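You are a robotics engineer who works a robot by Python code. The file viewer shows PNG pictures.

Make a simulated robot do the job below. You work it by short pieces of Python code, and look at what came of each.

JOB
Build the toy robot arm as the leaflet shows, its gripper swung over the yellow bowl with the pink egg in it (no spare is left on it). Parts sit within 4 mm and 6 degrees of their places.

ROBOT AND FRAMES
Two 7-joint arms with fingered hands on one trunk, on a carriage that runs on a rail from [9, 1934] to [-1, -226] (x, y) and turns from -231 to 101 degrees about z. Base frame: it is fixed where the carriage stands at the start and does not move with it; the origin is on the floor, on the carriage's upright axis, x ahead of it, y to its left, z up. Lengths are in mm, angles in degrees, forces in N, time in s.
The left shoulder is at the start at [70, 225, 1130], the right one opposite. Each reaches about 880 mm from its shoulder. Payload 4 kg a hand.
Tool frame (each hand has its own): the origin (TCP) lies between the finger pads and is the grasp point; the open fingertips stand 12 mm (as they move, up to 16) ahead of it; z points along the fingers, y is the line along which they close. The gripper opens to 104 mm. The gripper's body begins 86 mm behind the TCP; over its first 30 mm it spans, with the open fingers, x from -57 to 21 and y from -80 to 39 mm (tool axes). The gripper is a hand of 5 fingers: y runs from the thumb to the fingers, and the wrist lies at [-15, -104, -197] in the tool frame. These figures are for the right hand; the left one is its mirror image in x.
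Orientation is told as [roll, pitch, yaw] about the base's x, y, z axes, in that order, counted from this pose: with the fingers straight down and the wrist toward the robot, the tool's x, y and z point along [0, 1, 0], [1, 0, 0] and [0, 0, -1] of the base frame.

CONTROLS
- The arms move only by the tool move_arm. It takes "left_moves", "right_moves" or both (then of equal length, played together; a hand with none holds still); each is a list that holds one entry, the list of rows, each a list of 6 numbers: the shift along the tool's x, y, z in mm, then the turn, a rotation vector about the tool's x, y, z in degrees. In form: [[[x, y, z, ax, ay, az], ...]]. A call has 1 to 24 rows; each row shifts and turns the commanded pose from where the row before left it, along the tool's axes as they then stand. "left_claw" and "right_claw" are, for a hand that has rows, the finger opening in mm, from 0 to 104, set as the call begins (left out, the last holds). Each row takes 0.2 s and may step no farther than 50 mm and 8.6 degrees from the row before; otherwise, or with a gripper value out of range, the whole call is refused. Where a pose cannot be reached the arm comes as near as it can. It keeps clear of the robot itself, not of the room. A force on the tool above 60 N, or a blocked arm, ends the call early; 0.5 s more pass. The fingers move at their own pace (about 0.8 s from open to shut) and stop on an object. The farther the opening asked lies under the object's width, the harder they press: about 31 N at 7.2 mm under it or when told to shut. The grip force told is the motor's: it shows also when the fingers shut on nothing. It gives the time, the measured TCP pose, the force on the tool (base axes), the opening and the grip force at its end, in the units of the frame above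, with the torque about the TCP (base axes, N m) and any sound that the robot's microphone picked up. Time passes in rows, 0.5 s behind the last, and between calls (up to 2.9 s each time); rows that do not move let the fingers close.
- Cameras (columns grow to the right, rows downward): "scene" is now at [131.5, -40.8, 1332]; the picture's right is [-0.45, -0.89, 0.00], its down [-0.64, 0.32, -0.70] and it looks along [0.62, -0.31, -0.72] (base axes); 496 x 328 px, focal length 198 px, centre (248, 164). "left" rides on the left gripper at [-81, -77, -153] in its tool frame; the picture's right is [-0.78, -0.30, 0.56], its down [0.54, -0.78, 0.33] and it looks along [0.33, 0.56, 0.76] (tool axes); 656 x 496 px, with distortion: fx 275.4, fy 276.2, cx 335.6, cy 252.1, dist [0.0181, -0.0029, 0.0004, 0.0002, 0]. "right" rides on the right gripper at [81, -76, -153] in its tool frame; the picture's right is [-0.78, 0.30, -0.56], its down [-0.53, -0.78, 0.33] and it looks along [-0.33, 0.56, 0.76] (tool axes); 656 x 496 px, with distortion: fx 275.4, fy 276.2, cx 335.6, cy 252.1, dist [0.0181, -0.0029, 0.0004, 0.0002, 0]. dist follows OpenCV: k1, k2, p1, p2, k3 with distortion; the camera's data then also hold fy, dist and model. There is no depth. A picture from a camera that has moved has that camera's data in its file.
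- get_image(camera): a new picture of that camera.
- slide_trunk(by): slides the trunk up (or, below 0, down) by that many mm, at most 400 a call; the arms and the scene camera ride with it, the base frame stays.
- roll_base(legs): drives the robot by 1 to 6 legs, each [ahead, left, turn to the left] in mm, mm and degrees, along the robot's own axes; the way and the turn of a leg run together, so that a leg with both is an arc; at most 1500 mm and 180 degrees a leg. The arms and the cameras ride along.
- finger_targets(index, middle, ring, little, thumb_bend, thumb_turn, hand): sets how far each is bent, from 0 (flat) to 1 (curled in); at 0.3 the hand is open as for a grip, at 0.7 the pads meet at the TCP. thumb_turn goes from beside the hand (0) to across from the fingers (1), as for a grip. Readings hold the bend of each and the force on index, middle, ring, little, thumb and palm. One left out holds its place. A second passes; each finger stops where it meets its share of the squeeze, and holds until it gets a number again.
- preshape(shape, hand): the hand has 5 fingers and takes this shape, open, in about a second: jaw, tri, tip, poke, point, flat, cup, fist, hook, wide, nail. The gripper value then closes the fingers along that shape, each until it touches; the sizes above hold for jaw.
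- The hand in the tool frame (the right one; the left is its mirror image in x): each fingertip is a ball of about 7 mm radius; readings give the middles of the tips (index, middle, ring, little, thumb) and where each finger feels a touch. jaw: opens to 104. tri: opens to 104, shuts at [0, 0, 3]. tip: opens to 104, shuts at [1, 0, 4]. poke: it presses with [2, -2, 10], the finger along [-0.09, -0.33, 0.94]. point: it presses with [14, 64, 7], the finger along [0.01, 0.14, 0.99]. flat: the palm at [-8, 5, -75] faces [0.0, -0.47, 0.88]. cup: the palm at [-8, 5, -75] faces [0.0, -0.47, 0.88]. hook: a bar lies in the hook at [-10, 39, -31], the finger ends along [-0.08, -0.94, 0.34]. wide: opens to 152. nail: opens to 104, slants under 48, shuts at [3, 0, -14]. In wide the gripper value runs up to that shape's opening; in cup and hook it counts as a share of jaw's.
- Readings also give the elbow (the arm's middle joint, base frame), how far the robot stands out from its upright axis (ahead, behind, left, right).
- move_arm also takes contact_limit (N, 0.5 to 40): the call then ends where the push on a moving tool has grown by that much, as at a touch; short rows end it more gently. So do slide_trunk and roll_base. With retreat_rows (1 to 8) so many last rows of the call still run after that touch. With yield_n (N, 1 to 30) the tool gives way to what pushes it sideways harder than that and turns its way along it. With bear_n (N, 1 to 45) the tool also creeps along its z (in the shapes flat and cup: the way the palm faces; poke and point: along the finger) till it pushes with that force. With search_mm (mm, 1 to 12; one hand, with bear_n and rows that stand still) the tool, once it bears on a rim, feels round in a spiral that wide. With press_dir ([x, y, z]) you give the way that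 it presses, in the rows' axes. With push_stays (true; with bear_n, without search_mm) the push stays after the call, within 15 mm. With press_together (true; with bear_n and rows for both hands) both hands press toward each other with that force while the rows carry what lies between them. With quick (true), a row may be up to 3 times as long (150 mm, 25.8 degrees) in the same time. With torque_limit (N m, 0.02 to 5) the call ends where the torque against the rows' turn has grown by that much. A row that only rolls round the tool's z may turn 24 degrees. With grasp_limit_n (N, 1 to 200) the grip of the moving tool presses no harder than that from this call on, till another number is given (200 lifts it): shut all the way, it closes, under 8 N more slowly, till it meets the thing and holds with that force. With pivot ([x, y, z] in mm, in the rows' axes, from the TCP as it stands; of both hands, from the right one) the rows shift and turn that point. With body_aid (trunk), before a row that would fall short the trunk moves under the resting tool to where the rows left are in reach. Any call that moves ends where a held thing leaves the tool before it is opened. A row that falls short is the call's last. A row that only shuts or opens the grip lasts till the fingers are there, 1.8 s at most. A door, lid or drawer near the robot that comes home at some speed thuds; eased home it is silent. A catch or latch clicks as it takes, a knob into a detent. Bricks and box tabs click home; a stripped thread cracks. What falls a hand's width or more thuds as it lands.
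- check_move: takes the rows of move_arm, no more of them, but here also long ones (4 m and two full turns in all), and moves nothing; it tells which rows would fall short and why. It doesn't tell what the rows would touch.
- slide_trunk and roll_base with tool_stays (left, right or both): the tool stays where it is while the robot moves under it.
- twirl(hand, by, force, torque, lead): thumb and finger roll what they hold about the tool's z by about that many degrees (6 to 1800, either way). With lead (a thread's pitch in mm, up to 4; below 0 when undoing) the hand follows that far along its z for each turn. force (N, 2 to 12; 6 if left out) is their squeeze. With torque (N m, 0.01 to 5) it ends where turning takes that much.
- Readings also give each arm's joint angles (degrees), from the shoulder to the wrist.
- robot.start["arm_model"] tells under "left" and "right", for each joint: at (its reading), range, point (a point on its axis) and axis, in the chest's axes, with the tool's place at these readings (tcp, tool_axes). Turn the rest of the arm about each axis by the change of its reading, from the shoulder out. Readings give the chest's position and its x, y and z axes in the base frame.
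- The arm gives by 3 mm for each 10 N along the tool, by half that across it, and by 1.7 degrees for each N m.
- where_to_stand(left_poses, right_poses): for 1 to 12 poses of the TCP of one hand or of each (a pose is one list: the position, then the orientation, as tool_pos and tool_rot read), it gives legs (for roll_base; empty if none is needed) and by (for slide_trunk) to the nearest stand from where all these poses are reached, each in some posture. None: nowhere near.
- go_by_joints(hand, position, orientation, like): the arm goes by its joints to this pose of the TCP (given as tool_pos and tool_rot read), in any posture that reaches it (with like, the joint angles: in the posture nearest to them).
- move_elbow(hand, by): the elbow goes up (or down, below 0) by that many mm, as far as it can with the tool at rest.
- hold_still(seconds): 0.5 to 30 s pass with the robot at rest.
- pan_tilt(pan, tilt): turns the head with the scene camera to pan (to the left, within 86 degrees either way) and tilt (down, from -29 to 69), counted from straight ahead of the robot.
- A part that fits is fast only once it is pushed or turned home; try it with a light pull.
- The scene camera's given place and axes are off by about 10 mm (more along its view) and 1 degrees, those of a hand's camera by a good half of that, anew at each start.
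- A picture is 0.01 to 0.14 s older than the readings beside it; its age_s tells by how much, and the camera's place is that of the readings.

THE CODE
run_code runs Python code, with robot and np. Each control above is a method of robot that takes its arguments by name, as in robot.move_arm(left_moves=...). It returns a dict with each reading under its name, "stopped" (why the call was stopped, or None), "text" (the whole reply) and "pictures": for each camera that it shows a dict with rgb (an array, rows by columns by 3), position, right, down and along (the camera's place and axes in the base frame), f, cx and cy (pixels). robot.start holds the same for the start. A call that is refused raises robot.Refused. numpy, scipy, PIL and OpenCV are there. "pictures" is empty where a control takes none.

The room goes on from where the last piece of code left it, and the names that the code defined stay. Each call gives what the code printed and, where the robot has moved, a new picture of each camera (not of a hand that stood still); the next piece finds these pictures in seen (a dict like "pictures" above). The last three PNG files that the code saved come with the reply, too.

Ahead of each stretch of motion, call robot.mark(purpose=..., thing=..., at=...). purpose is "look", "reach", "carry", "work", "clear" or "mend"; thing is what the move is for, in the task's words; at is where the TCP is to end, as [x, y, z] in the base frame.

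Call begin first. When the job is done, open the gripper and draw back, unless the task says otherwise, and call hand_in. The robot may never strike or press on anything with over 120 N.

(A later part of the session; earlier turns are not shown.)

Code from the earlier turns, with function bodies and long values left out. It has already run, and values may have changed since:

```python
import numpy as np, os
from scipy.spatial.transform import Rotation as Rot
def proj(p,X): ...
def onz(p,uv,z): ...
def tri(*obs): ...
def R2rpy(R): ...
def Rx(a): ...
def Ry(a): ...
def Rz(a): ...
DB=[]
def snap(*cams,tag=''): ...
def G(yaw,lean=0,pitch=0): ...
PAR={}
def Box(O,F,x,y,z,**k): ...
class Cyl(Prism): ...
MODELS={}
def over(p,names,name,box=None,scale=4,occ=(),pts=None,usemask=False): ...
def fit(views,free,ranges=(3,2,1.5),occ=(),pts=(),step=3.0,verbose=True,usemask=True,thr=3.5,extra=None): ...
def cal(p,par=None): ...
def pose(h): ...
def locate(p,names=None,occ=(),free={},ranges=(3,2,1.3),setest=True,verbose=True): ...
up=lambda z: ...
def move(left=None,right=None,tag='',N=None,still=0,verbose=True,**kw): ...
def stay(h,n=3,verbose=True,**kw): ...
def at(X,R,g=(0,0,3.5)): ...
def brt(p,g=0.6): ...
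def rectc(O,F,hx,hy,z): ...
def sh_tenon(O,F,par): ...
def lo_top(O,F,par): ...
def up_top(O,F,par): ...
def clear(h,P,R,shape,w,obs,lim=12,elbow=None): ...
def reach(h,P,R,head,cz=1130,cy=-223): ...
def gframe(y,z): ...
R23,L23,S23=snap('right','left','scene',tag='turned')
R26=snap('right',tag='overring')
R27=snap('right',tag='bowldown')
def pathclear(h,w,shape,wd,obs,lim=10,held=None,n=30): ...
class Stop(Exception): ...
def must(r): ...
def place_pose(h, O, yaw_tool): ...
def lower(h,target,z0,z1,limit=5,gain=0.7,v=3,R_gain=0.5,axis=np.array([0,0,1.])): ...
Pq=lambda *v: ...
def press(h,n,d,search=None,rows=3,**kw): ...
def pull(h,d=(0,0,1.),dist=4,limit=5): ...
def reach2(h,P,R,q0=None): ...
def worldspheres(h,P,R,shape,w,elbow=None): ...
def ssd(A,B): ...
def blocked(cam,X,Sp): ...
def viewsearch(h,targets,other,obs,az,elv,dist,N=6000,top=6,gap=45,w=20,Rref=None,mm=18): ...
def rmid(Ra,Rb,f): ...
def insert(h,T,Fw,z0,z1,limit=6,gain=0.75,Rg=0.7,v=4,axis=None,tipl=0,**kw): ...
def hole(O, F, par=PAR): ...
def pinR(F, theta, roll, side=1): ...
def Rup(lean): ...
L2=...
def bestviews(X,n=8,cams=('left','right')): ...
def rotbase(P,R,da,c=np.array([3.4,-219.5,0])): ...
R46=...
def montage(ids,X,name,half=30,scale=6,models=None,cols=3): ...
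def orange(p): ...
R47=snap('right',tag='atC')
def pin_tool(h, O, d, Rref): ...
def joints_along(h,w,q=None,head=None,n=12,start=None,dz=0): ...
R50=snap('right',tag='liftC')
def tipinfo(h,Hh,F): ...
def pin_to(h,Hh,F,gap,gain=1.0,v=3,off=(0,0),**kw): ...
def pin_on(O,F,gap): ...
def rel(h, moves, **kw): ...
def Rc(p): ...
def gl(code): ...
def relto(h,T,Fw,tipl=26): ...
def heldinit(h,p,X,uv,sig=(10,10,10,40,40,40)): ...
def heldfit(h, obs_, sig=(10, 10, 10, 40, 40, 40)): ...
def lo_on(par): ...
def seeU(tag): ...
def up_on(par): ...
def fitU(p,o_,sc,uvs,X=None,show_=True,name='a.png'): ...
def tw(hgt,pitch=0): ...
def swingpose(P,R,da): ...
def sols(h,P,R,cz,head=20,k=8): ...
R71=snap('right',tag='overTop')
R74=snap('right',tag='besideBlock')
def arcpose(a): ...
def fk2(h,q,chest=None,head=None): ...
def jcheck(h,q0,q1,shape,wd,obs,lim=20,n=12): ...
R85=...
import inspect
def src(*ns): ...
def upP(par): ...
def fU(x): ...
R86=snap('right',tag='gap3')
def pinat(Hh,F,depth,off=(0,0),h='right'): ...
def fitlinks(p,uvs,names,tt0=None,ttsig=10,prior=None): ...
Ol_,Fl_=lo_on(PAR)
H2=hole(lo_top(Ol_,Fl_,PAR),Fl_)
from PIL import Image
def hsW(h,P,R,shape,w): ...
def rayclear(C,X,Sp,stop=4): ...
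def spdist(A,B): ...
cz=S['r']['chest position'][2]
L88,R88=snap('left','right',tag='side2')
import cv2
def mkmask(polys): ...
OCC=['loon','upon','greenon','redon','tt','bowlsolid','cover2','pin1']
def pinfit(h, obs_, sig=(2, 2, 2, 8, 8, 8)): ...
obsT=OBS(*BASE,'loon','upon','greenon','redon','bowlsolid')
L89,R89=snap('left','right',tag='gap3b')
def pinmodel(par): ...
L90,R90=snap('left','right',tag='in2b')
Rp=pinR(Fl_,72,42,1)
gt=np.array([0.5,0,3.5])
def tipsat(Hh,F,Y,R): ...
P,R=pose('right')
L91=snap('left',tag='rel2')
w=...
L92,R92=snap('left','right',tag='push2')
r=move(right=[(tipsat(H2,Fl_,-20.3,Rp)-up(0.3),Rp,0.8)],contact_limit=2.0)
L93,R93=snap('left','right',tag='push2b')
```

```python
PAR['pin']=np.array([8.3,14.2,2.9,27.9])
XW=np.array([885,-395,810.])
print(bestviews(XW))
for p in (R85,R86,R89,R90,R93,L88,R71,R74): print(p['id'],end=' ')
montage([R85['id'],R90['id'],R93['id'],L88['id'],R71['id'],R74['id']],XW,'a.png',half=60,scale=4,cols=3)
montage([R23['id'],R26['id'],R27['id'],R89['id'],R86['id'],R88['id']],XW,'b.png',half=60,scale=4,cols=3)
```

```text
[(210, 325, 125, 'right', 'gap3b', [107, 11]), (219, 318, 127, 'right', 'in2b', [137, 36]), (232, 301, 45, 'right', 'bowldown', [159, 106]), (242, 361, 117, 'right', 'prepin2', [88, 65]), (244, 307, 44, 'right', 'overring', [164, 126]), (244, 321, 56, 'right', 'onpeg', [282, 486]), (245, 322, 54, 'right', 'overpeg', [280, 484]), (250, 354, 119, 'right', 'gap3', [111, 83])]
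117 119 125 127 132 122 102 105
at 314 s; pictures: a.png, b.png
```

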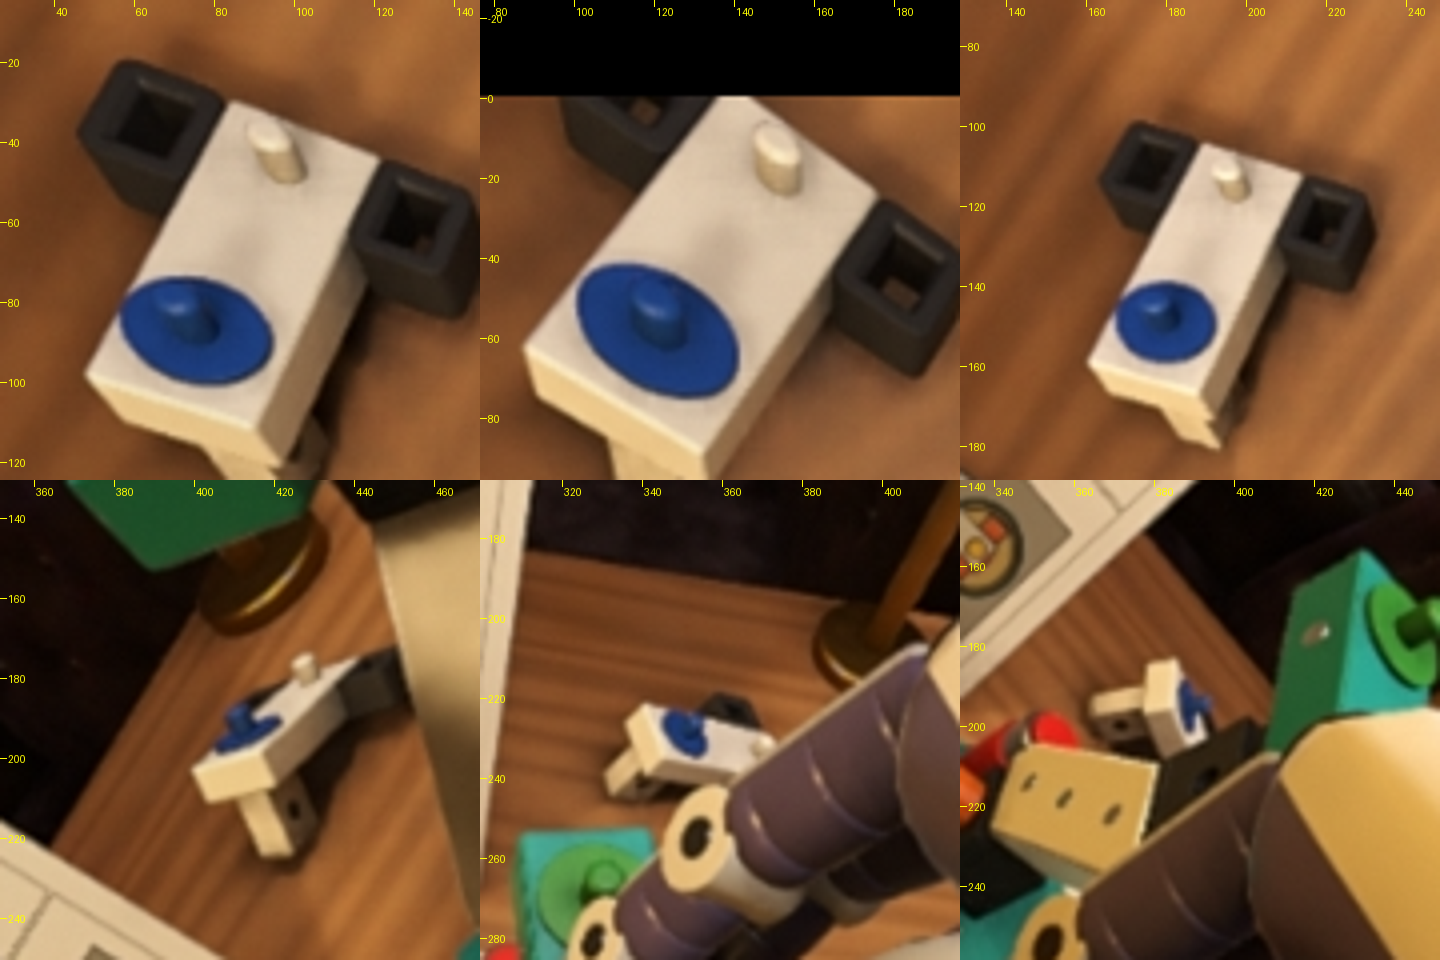

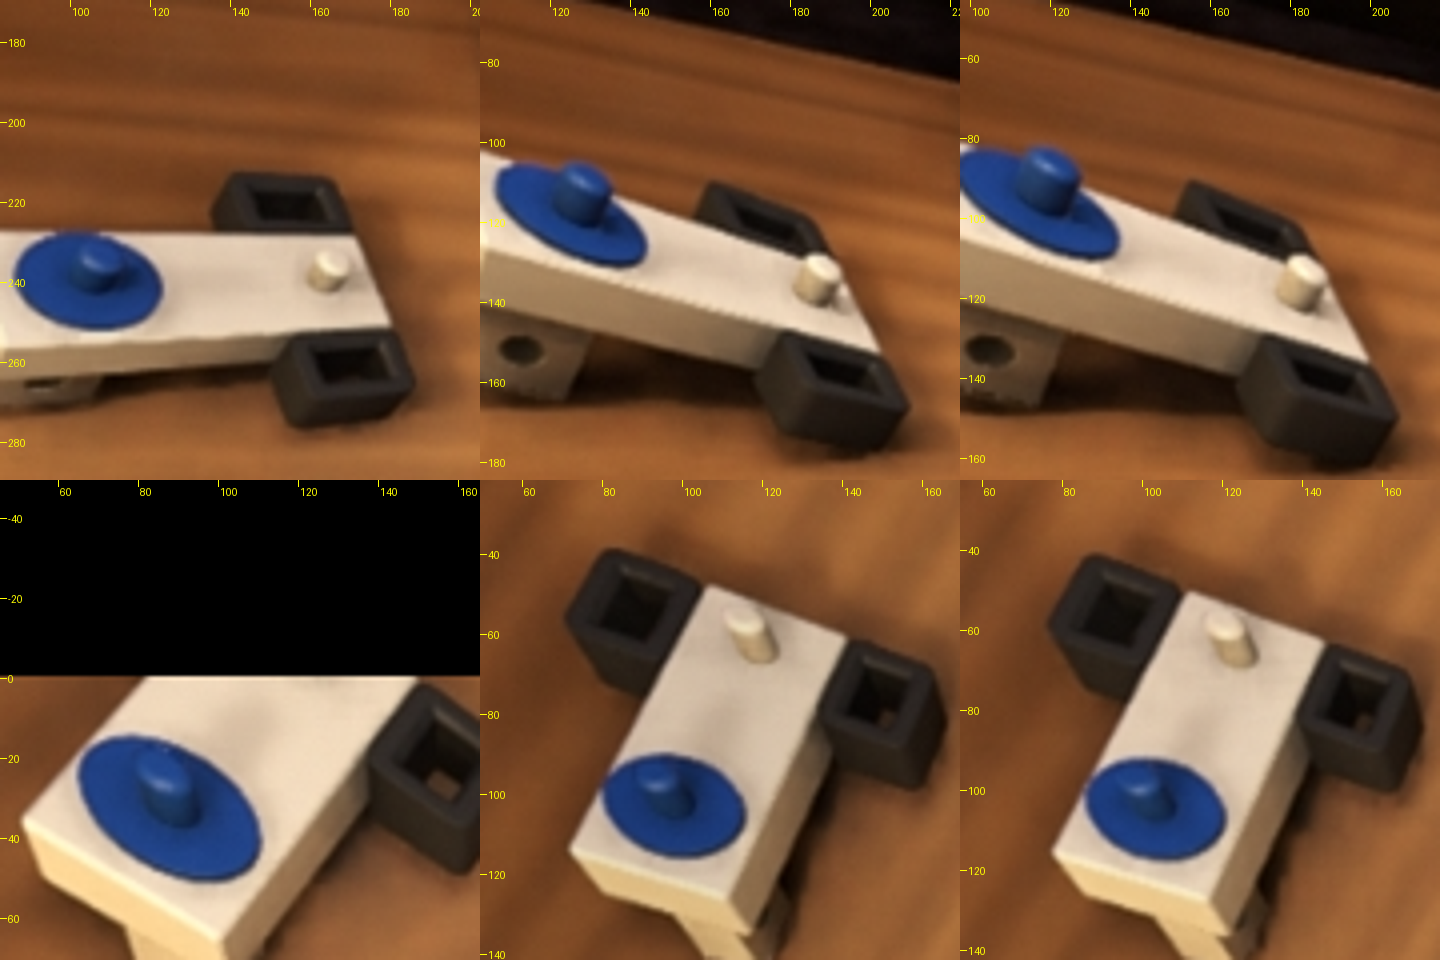

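```python
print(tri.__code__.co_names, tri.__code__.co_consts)
def T3d(*ob):
    A=np.zeros((3,3)); b=np.zeros(3); rays=[]
    for p,uv in ob:
        pc=cal(p); C=np.array(pc['position']); X=np.array(onz(pc,uv,C[2]-100 if True else 0)); d=(X-C)/np.linalg.norm(X-C)
        M=np.eye(3)-np.outer(d,d); A+=M; b+=M@C; rays.append((C,M))
    X=np.linalg.solve(A,b); return X,[round(float(np.linalg.norm(M@(X-C))),1) for C,M in rays]
rp_=T3d((R86,(71.75,113.75)),(R93,(160.3,159)),(L88,(399.5,202.5)))
rm_=T3d((R86,(111.3,126.5)),(R93,(188.3,167.5)),(L88,(418.5,198.5)))
fp_=T3d((R86,(106.5,47.75)),(R93,(189,104)),(R23,(171.3,228.3)))
fm_=T3d((R86,(141.3,60.75)),(R93,(214.3,112)),(R23,(180.3,251.3)),(R26,(202.3,152.8)))
rmb=T3d((R86,(117.5,134.75)),(L88,(420.8,207)))
for x in (rp_,rm_,fp_,fm_,rmb): print(x)
Xd=(fp_[0]+fm_[0]-rp_[0]-rm_[0])/2; print(np.linalg.norm(Xd),np.degrees(np.arctan2(Xd[1],Xd[0])),np.degrees(np.arcsin(Xd[2]/np.linalg.norm(Xd))),np.linalg.norm(rp_[0]-rm_[0]),np.linalg.norm(fp_[0]-fm_[0]),np.linalg.norm(rmb[0]-rm_[0]))
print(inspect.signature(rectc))
```

```text
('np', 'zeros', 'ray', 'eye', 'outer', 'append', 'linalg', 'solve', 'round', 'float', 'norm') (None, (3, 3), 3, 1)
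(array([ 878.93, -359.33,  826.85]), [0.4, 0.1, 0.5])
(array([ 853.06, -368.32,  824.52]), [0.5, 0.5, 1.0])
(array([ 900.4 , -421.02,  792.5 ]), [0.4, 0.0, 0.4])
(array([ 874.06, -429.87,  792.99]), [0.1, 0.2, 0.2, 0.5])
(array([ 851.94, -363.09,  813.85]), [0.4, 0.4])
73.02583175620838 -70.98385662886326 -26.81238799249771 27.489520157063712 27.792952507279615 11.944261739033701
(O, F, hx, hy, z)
at 314 s; pictures: none, as the robot has not moved
```

```python
# wr: xr, xf, w, h, xpad, rpad, xknob ; ws: xs0, xs1, yout, zs0, zs1, xh, yh, hx, hy ; wp: peg r, peg h, knob peg r, h
PAR['wr']=np.array([-17,56,13.8,12,0,12.7,47.]); PAR['ws']=np.array([35.5,56,32,-4,12,46,23,6,4.5]); PAR['wp']=np.array([4,9.6,3,8.])
def sh_wr(O,F,par):
    a=par['wr']; s=par['ws']; g=par['wp']
    out=[Box(O,F,(a[0],a[1]),(-a[2],a[2]),(0,a[3])),Cyl(O+F@np.array([a[4],0,a[3]]),F,a[5],0,1.0),Cyl(O+F@np.array([a[4],0,a[3]]),F,g[0],1,1+g[1]),Cyl(O+F@np.array([a[6],0,a[3]]),F,g[2],0,g[3])]+sh_tenon(O,F,par)
    for sg in (-1,1):
        out+=[Box(O,F,(s[0],s[1]),tuple(sorted((sg*a[2],sg*s[2]))),(s[3],s[4])),rectc(O+F@np.array([s[5],sg*s[6],0]),F,s[7],s[8],s[4])]
    return out
def wrF(par):
    a=par['wr_p']; return a[:3].copy(),Rz(a[3])@Ry(a[4])@Rx(a[5])
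F_=Rz(-71)@Ry(26.8); O_=(rp_[0]+rm_[0])/2+F_@np.array([17,0,-12.])
PAR['wr_p']=np.r_[O_,-71,26.8,0]; print(PAR['wr_p'],F_[:,0])
MODELS['wrist']=lambda par: sh_wr(*wrF(par),par)
VW=[R85,R90,R93,L88,R23,R26,R86,R27,R71]
montage([p['id'] for p in VW[:6]],wrF(PAR)[0]+F_[:,0]*20,'a.png',half=60,scale=4,cols=3,models=['wrist'])
```

```text
[ 869.17 -373.06  807.31  -71.     26.8     0.  ] [ 0.29 -0.84 -0.45]
at 314 s; pictures: a.png
```

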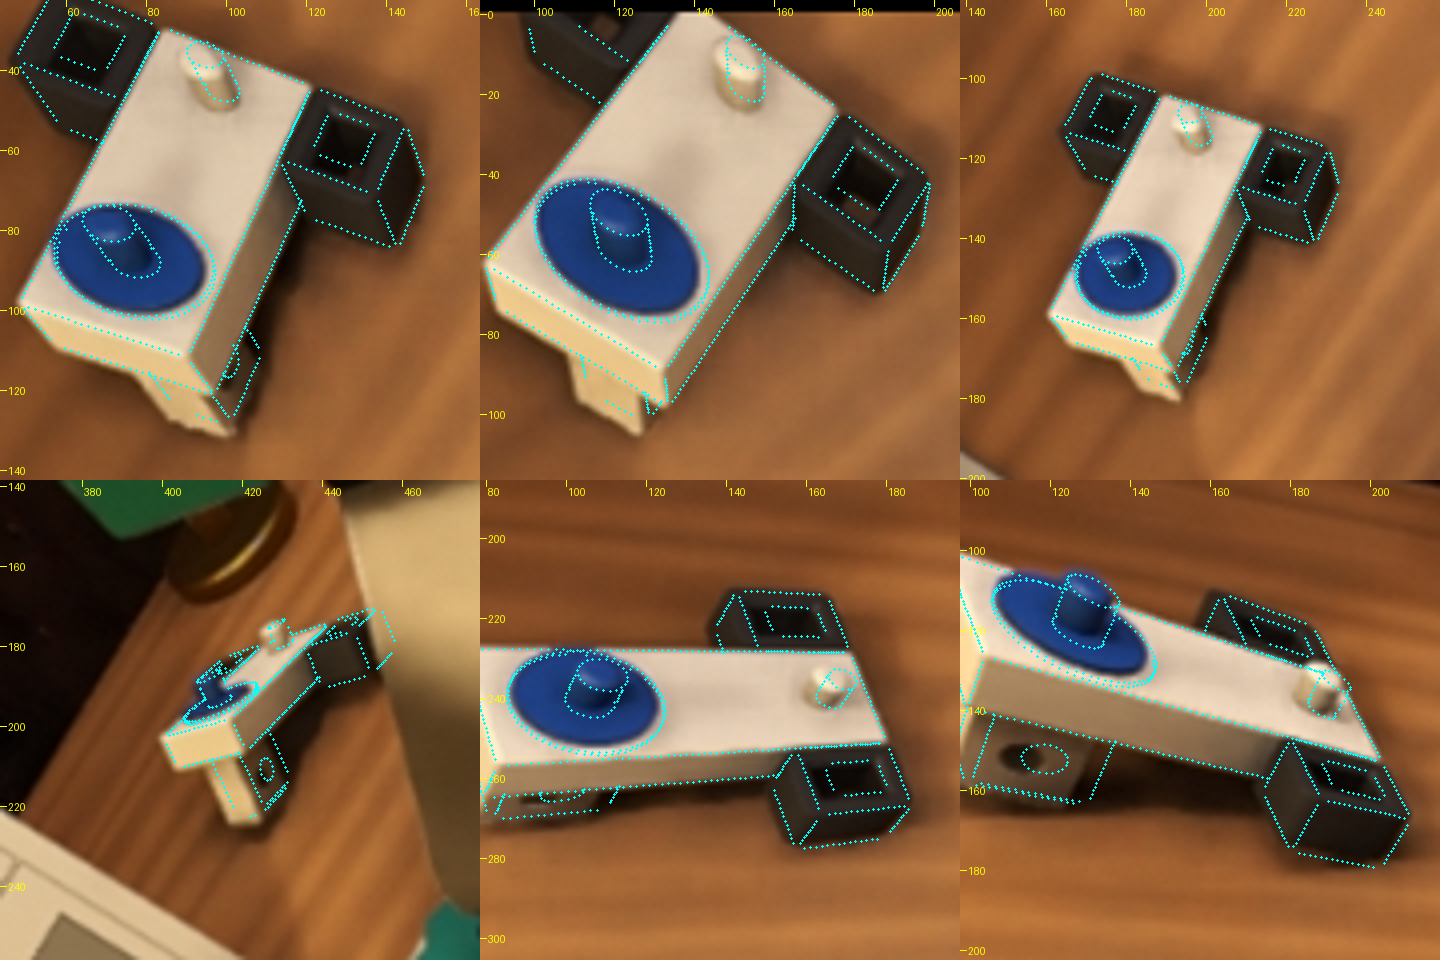

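```python
PAR['wr']=np.array([-13.5,59.5,13.8,12,3.4,12.2,49.3]); PAR['ws']=np.array([39,59.5,32,-4,12,49.3,23,6,4.5]); PAR['wp']=np.array([4,8.6,3,8.])
PAR['wr_p'][:3]=O_-F_[:,0]*3.5
for p in VW:
    if 'i_%d'%p['id'] not in PAR: print('not located',p['id'])
VW=[R85,R90,R93,L88,R23,R26,R86,R27,R89,R88]
fit([(p,['wrist']) for p in VW],{'wr_p':[0,1,2,3,4,5],'wr':[0,1,2,3,4,5,6],'ws':[0,1,2,3,4],'wp':[0,1,2,3]},ranges=(3,2,1.5,1.2),occ=['wrist','loon'],step=2.0)
montage([p['id'] for p in VW[:6]],wrF(PAR)[0]+F_[:,0]*22,'a.png',half=60,scale=4,cols=3,models=['wrist'])
O,F=wrF(PAR); print(np.min(np.concatenate([o.verts() for o in MODELS['wrist'](PAR) if o.planes])[:,2]),[np.round(o.verts()[:,2].min(),1) for o in MODELS['wrist'](PAR) if o.planes])
over(brt(R86,0.5),['wrist'],'b.png',box=(65,30,175,150),scale=9,occ=['wrist'])
```

```text
rms [(117, 360, 0.33), (127, 388, 0.33), (132, 304, 0.34), (122, 183, 0.38), (39, 370, 0.39), (44, 346, 0.39), (119, 360, 0.36), (45, 362, 0.37), (125, 313, 0.37), (123, 367, 0.37)]
  wr_p [ 868.35 -370.17  808.35  -70.98   27.21    0.04] +- [0.03 0.05 0.07 0.06 0.09 0.1 ]
  wr [-14.65  59.44  13.81  12.47   2.54  11.86  47.78] +- [0.07 0.09 0.02 0.06 0.08 0.03 0.1 ]
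  ws [36.5  60.24 32.1  -2.75 12.38 49.3  23.    6.    4.5 ] +- [0.09 0.09 0.05 0.14 0.08]
  wp [3.29 8.95 4.06 8.41] +- [0.06 0.12 0.06 0.12]
778.336552474168 [np.float64(781.2), np.float64(812.9), np.float64(817.7), np.float64(795.7), np.float64(780.7), np.float64(778.3), np.float64(778.4)]
at 314 s; pictures: a.png, b.png
```

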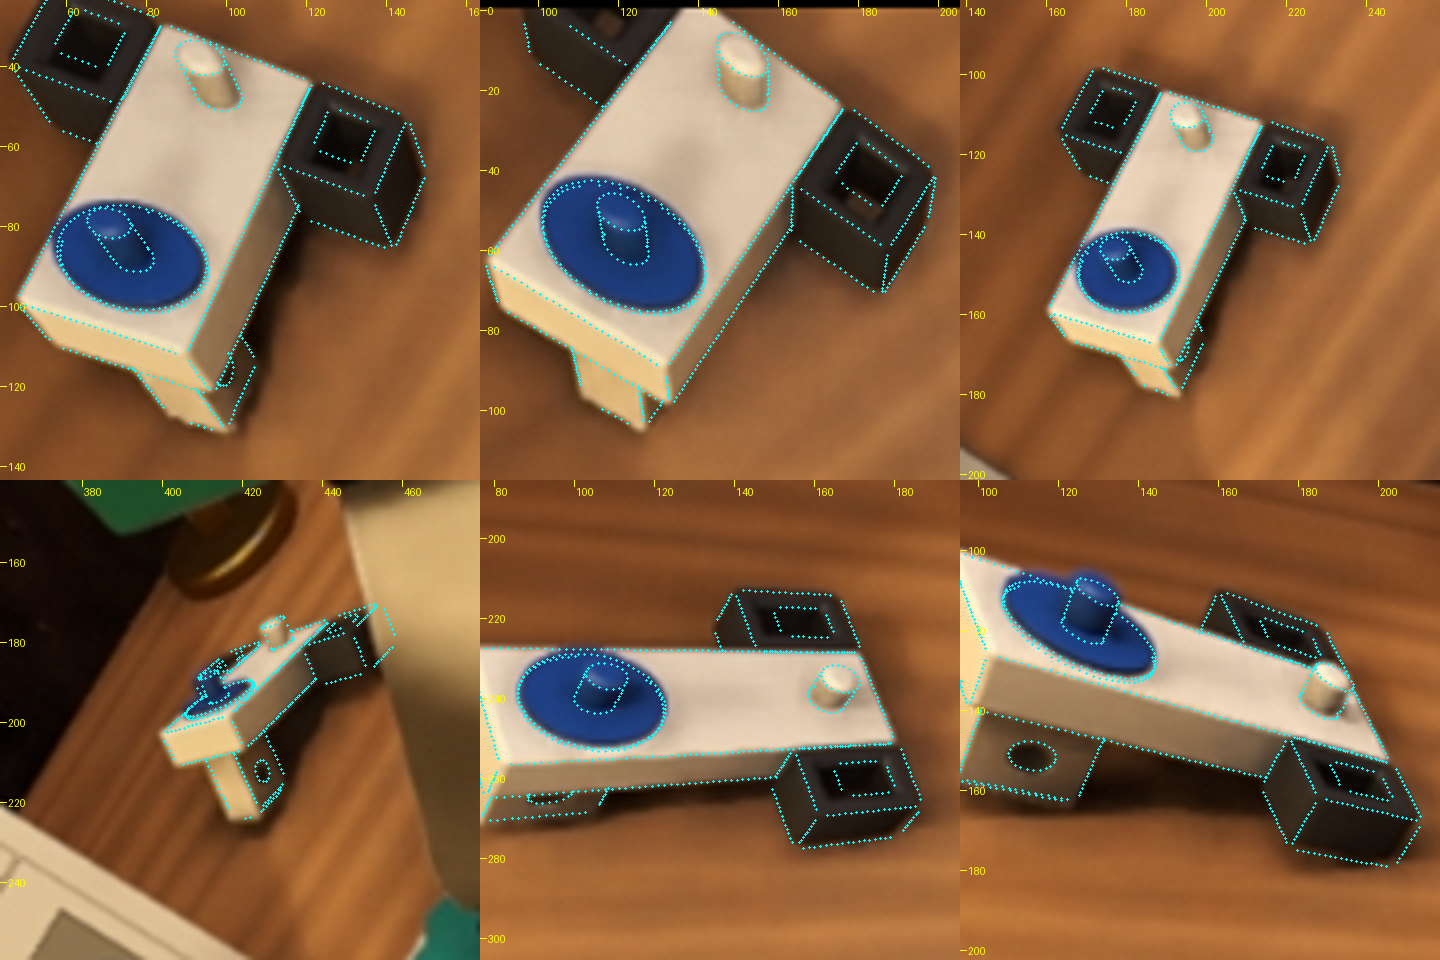

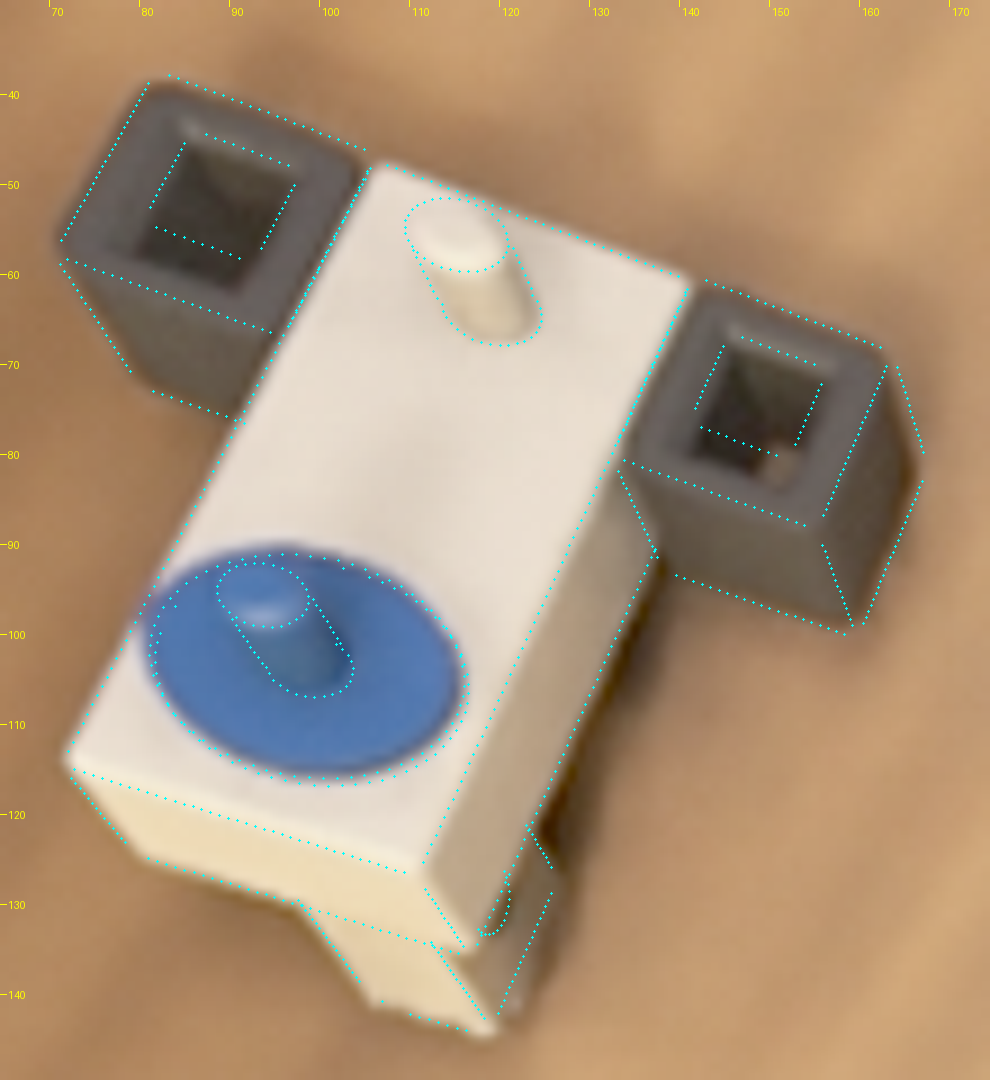

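```python
PAR['ws'][5:]=[48.2,22.9,7.2,4.8]; PAR['wp'][0]=4.0
lf=MODELS['leaf'](PAR); 
for o in lf[:2]: print(type(o).__name__, {k:(np.round(v,1).tolist() if isinstance(v,np.ndarray) and v.size<30 else None) for k,v in o.__dict__.items() if k in('O','F','P','w0','w1')})
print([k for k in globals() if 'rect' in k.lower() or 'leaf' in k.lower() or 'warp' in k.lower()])
```

```text
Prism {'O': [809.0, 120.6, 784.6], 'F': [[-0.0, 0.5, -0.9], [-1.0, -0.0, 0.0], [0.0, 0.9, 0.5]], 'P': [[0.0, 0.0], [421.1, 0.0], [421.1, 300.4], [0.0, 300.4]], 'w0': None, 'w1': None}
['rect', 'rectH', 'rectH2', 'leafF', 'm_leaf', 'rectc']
at 314 s; pictures: none, as the robot has not moved
```

```python
LO=lf[0].O; LF=lf[0].F
def leafimg(p,u0,u1,v0,v1,res=4):
    U,V=np.meshgrid(np.arange(u0,u1,1/res),np.arange(v1,v0,-1/res)); X=LO+U[...,None]*LF[:,0]+V[...,None]*LF[:,1]
    uv=np.array(proj(cal(p),X.reshape(-1,3))).reshape(*U.shape,-1)[...,:2].astype(np.float32)
    return cv2.remap(p['rgb'],uv[...,0]-0.5,uv[...,1]-0.5,cv2.INTER_CUBIC)
def leafscore(p,u,v):
    X=LO+u*LF[:,0]+v*LF[:,1]; pc=cal(p)
    if (X-pc['position'])@np.array(pc['along'])<20: return 0
    a=np.array(proj(pc,np.array([X,X+LF[:,0],X+LF[:,1]])))[:,:2]
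    if not(20<a[0,0]<p['rgb'].shape[1]-20 and 20<a[0,1]<p['rgb'].shape[0]-20): return 0
    m=p.get('mask'); 
    if m is not None and m[int(a[0,1]),int(a[0,0])]: return 0
    return np.linalg.svd(a[1:]-a[0])[1].min()
for nm,(u,v) in dict(top=(360,45),s11=(150,45),s12=(260,45),s10=(360,130),s9=(260,130)).items():
    sc=sorted([(round(leafscore(p,u,v),2),p['id']) for p in DB],reverse=True)[:7]; print(nm,sc)
byid=lambda i:[q for q in DB if q['id']==i][0]
Image.fromarray(leafimg(L2,0,421,0,300,3)).save('a.png')
```

```text
top [(np.float64(1.04), 80), (np.float64(1.03), 79), (np.float64(0.99), 85), (np.float64(0.99), 82), (np.float64(0.97), 5), (np.float64(0.96), 81), (np.float64(0.93), 31)]
s11 [(np.float64(0.98), 3), (np.float64(0.88), 131), (np.float64(0.88), 129), (np.float64(0.88), 128), (np.float64(0.88), 126), (np.float64(0.88), 124), (np.float64(0.88), 122)]
s12 [(np.float64(1.33), 82), (np.float64(1.32), 85), (np.float64(1.3), 81), (np.float64(1.26), 76), (np.float64(1.24), 78), (np.float64(1.02), 20), (np.float64(1.0), 86)]
s10 [(np.float64(1.0), 34), (np.float64(0.99), 31), (np.float64(0.96), 32), (np.float64(0.95), 87), (np.float64(0.94), 132), (np.float64(0.94), 130), (np.float64(0.93), 5)]
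s9 [(np.float64(1.07), 89), (np.float64(1.07), 88), (np.float64(1.04), 76), (np.float64(1.04), 3), (np.float64(1.03), 78), (np.float64(0.93), 86), (np.float64(0.91), 87)]
Traceback (most recent call last):
  File "code233", line 18, in <module>
    Image.fromarray(leafimg(L2,0,421,0,300,3)).save('a.png')
                    ~~~~~~~^^^^^^^^^^^^^^^^^^
  File "code233", line 5, in leafimg
    uv=np.array(proj(cal(p),X.reshape(-1,3))).reshape(*U.shape,-1)[...,:2].astype(np.float32)
                     ~~~^^^
  File "code23", line 3, in cal
    par=PAR if par is None else par; c=par['c_'+p['cam']]; M=Rc(p); pos=np.array(p['position'])+M@c[:3]; M=M@rv(c[3:])
                                                ~^^^^^^^
IndexError: invalid index to scalar variable.
at 314 s; pictures: none, as the robot has not moved
```

```python
Image.fromarray(leafimg(byid(3),0,421,0,300,3)).save('a.png')
ims=[leafimg(byid(i),200,421,0,95,3.2) for i in (80,82,85,131)]
Image.fromarray(np.vstack([np.hstack(ims[:2]),np.hstack(ims[2:])])).save('b.png')
```

```text
at 314 s; pictures: a.png, b.png
```

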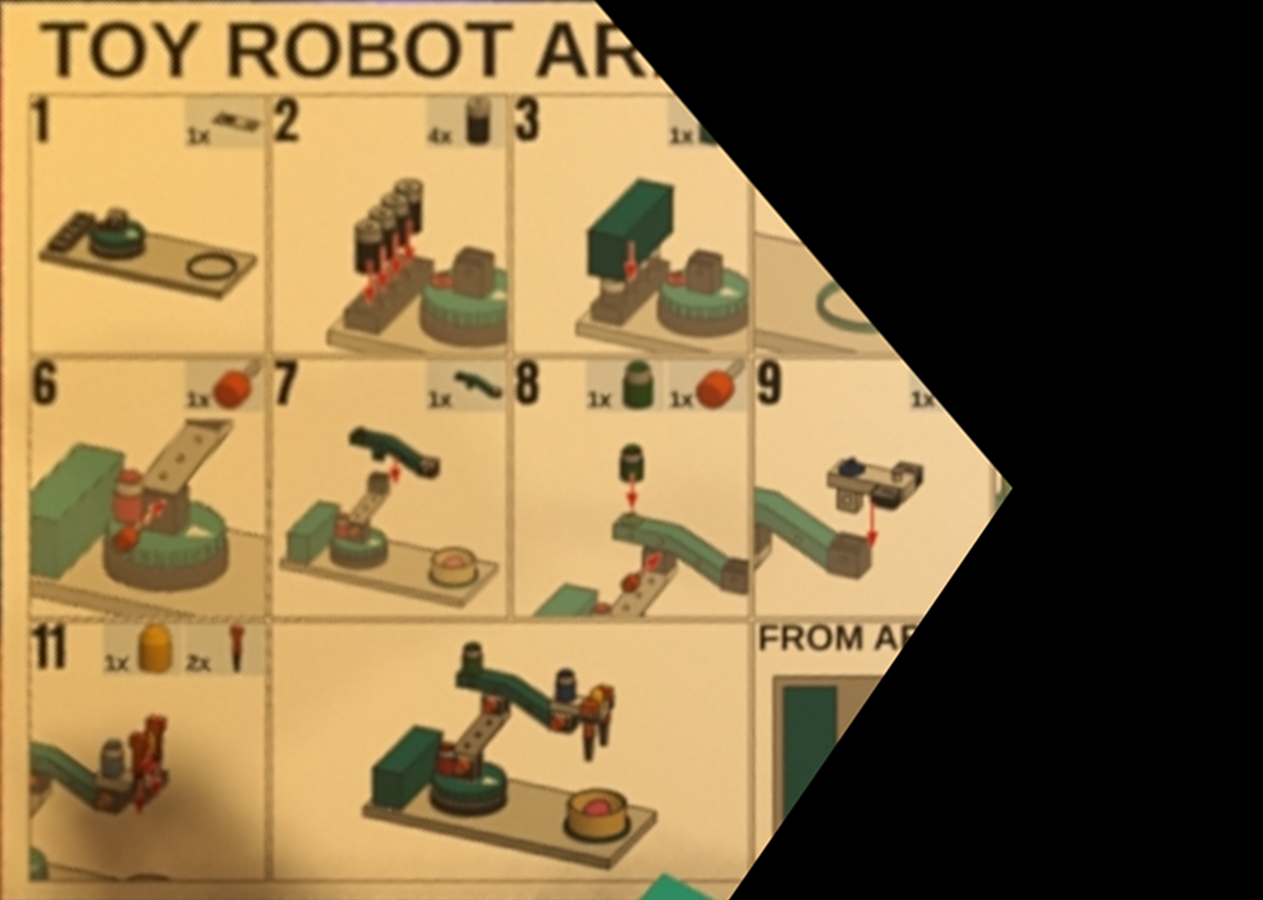

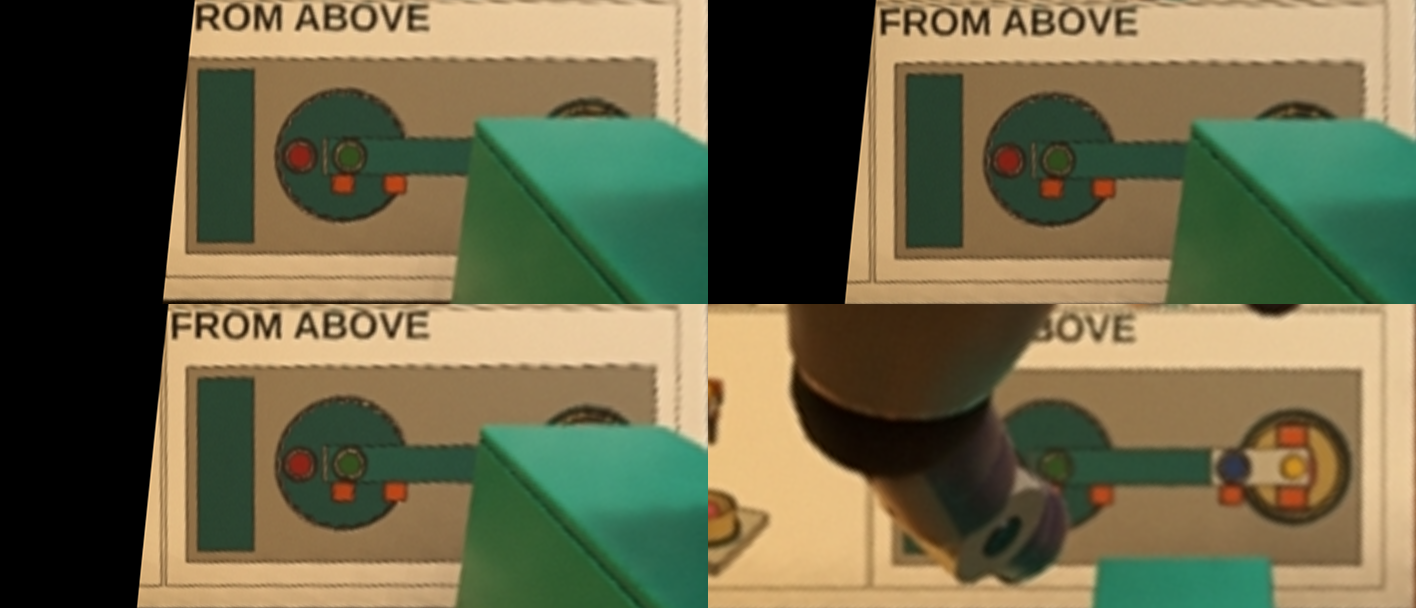

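```python
a1=np.mean([leafimg(byid(i),345,405,20,70,10).astype(float) for i in (122,124,126,128,129,131)],0).astype(np.uint8)
a2=np.mean([leafimg(byid(i),345,405,20,70,10).astype(float) for i in (117,119,120,123,130,132)],0).astype(np.uint8)
a3=np.mean([leafimg(byid(i),165,225,35,85,10).astype(float) for i in (122,124,126,128,129,131)],0).astype(np.uint8)
a4=leafimg(byid(3),20,80,20,70,10)
Image.fromarray(np.vstack([np.hstack([a1,a2]),np.hstack([a3,a4])])).save('a.png')
print(bestviews(np.array([654,-800,860.])))
montage([R46['id'],R47['id'],R50['id']],np.array([682,-797,850.]),'b.png',half=90,scale=2.6,cols=3)
montage([R46['id'],R47['id'],R50['id']],np.array([625.5,-803,850.]),'c.png',half=90,scale=2.6,cols=3)
```

```text
[(142, 682, 87, 'right', 'preU', [346, 263]), (202, 207, 72, 'right', 'atC2', [275, 227]), (202, 207, 73, 'right', 'gripC', [275, 227]), (202, 208, 71, 'right', 'atC', [272, 226]), (218, 284, 109, 'right', 'atG', [568, 260]), (218, 284, 110, 'right', 'gripG', [568, 260]), (254, 304, 108, 'right', 'preG', [516, 281]), (257, 333, 116, 'right', 'gripA', [551, 331])]
at 314 s; pictures: a.png, b.png, c.png
```

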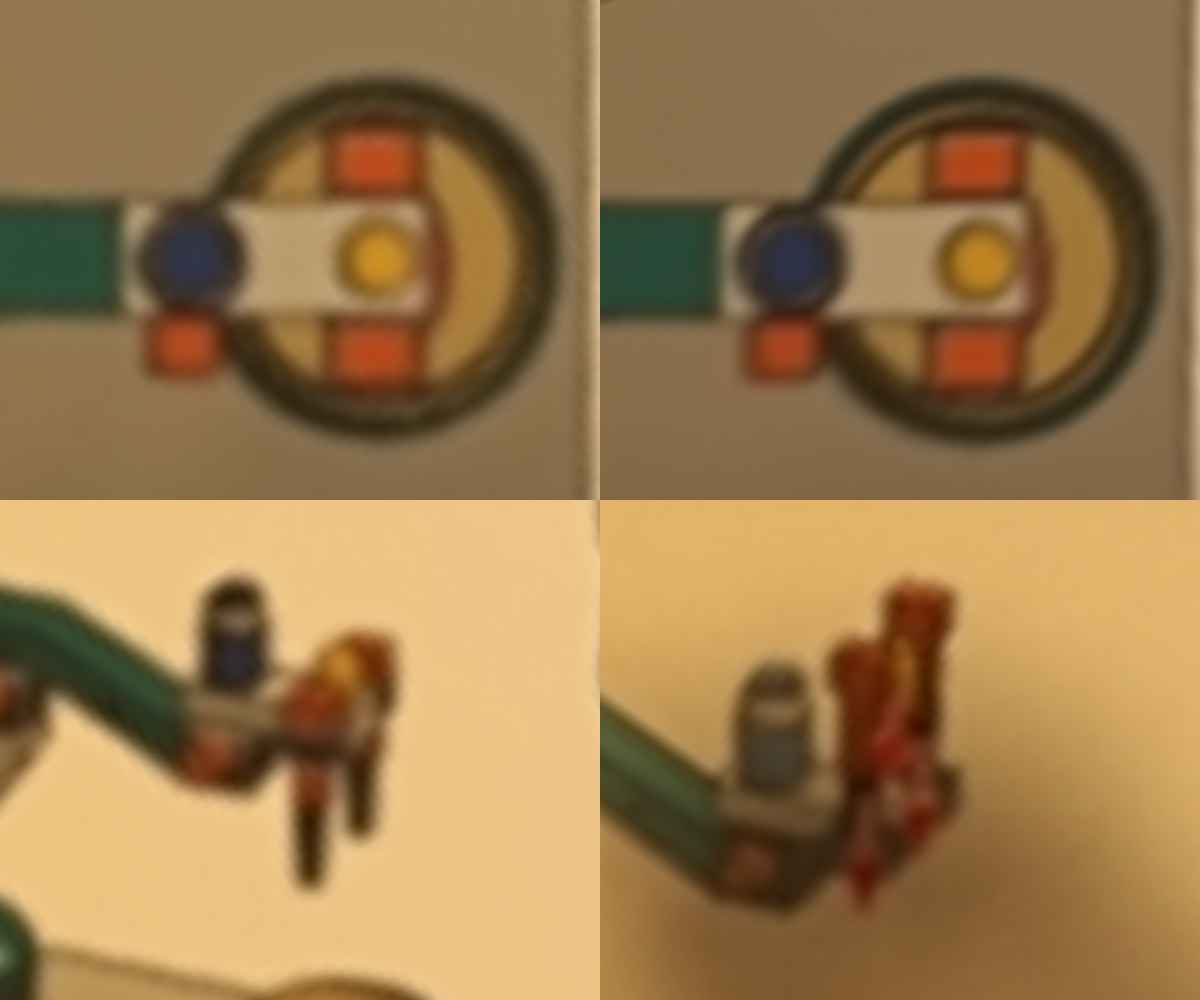

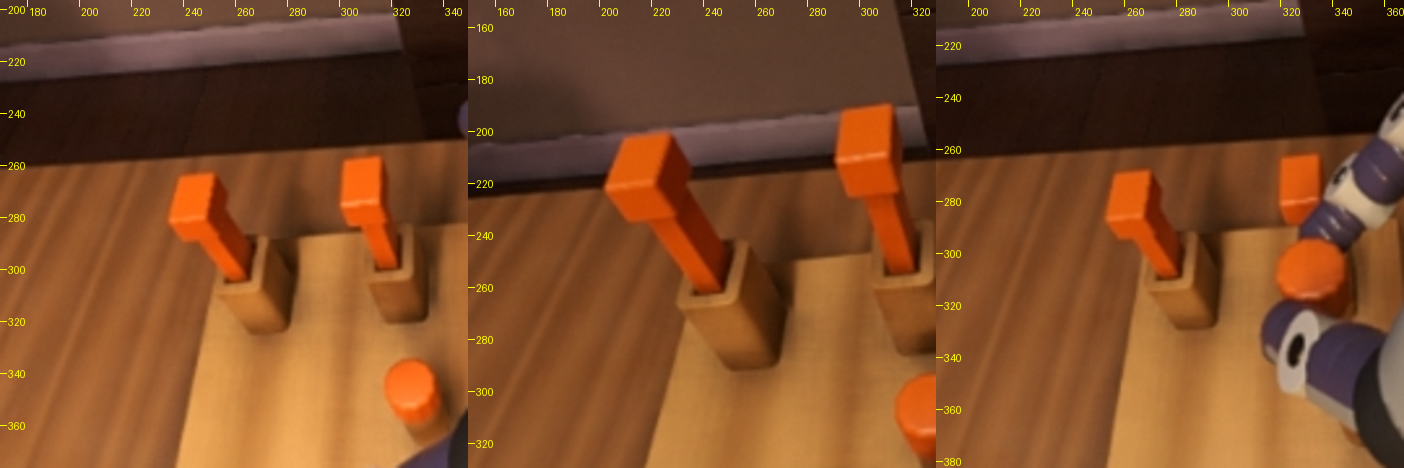

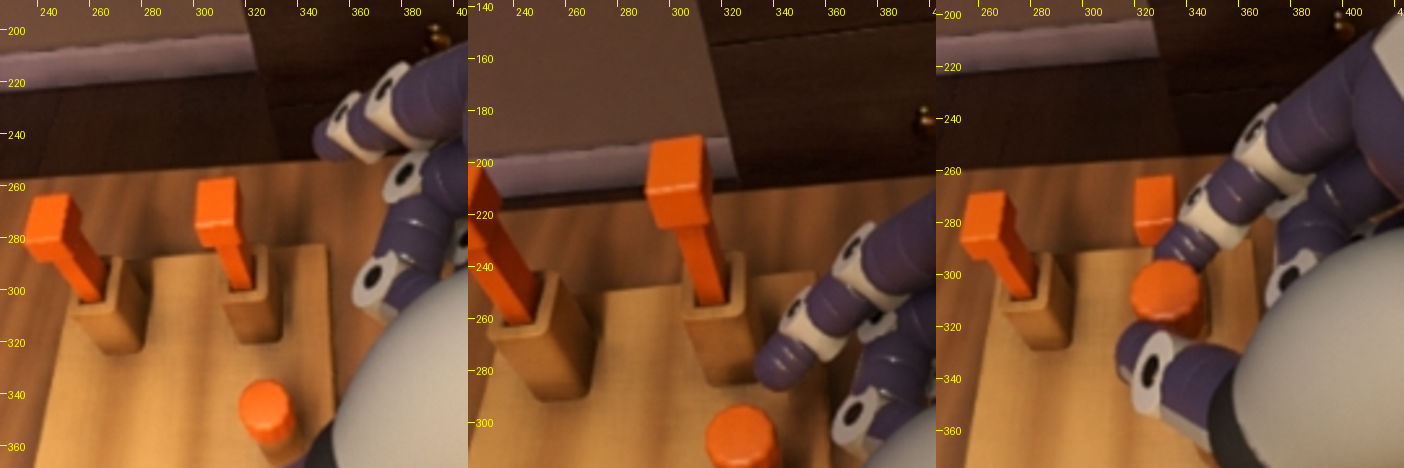

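```python
OW,FW=wrF(PAR); Ou,Fu=up_on(PAR); T3=up_top(Ou,Fu,PAR); print(T3,np.degrees(Rot.from_matrix(Fu).as_euler('ZYX')))
def wgrip(O,F,delta,pitch=0,X=8,Z=6.2):
    R=gframe(F[:,1],-F[:,2])@Ry(delta)@Rx(pitch); return at(O+F@np.array([X,0,Z]),R),R
F3=Rz(-79)
keys={}
for dl in (-15,0,15):
    keys['pickW%d'%dl]=wgrip(OW,FW,dl); keys['putW%d'%dl]=wgrip(T3+up(1.25),F3,dl)
for yw in (-30,0): keys['pickB%d'%yw]=(np.array([776.7,-671.8,797]),G(yw,10)); 
keys['putB']=(T3+up(32),G(0,10)); keys['putB-30']=(T3+up(32),G(-30,10))
keys['pickP']=(np.array([727,-663,790.]),G(21.7,15))
H3=hole(T3,F3)
for ro in (30,60,90): keys['pin3_%d'%ro]=(H3-F3[:,1]*25,pinR(F3,72,ro,1))
keys['pickK']=(np.array([747.4,-614.2,797]),G(-20,0)); keys['putK']=(T3+F3@np.array([48,0,30]),G(-20,0))
keys['pickF']=(np.array([682,-797,874.]),G(2.6,0)); keys['pickF-90']=(np.array([682,-797,874.]),G(-87.4,0)); keys['putF']=(T3+F3@np.array([48,-23,80]),G(11,0)); keys['putF-90']=(T3+F3@np.array([48,-23,80]),G(-79,0))
for n,(P,R) in keys.items():
    print('%-9s'%n,np.round(R2rpy(R)),' | '.join(' '.join('%3d'%reach('right',P,R,hd,cz_)[0] for cz_ in (1040,1100,1160,1225)) for hd in (20,35,50)), round(reach('right',P,R,20,1040)[1]), round(reach('right',P,R,35,1100)[1]), round(reach('right',P,R,50,1100)[1]))
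```

```text
[ 729.06 -458.06  963.74] [-78.6    1.01  -2.03]
pickW-15  [12. -0. 19.]  48  40  -1  -1 |  61  64  63  48 |  53  58  65  62 652 621 602
putW-15   [-15.   0.  11.]  37  41  46  50 |  26  33  39  41 |  38  38  37  37 497 448 431
pickW0    [27. -0. 19.]  -1  -1  -1  -1 |  54  52  -1  -1 |  53  55  53  -1 675 648 633
putW0     [ 0.  0. 11.]  43  48  53  55 |  30  35  41  46 |  41  45  43  42 514 470 459
pickW15   [42. -0. 19.]  -1  -1  -1  -1 |  -1  -1  -1  -1 |  42  -1  -1  -1 698 677 665
putW15    [15.  0. 11.]  48  53  60  61 |  37  39  43  47 |  35  37  40  40 531 494 489
pickB-30  [ 10.   0. -30.]  62  69  75  68 |  50  52  57  66 |  47  43  50  58 579 570 575
pickB0    [10.  0.  0.]  62  65  60  41 |  48  54  61  54 |  47  41  47  46 616 611 620
putB      [10.  0.  0.]  43  48  53  53 |  30  35  38  44 |  39  44  43  43 513 468 459
putB-30   [ 10.   0. -30.]  33  38  42  47 |  24  25  31  38 |  38  37  35  35 495 444 428
pickP     [15.  0. 22.]  49  51  53  -1 |  39  45  50  33 |  32  34  45  -1 624 625 638
pin3_30   [ 18.  30. -79.]  26  32  37  39 |  28  30  30  30 |  41  39  38  39 495 450 438
pin3_60   [ 18.  60. -79.]  33  41  46  52 |  34  35  33  35 |  30  32  38  37 532 502 500
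pin3_90   [97. 90.  0.]  30  34  37  37 |  24  28  32  35 |  13  17  22  28 567 552 557
pickK     [  0.   0. -20.]  57  62  68  73 |  44  45  51  61 |  48  44  44  52 535 521 521
putK      [  0.   0. -20.]  32  37  41  46 |  29  30  31  38 |  44  45  43  43 520 472 460
pickF     [0. 0. 3.]  50  56  64  69 |  44  46  41  47 |  31  39  46  37 596 597 620
pickF-90  [  0.   0. -87.]  43  43  44  47 |  57  56  54  55 |  58  51  45  44 592 578 585
putF      [ 0.  0. 11.]  35  40  48  53 |  32  33  36  37 |  33  39  41  45 531 486 481
putF-90   [  0.   0. -79.]  16  16  16  19 |  27  27  27  26 |  40  41  41  40 575 516 494
at 314 s; pictures: none, as the robot has not moved
```

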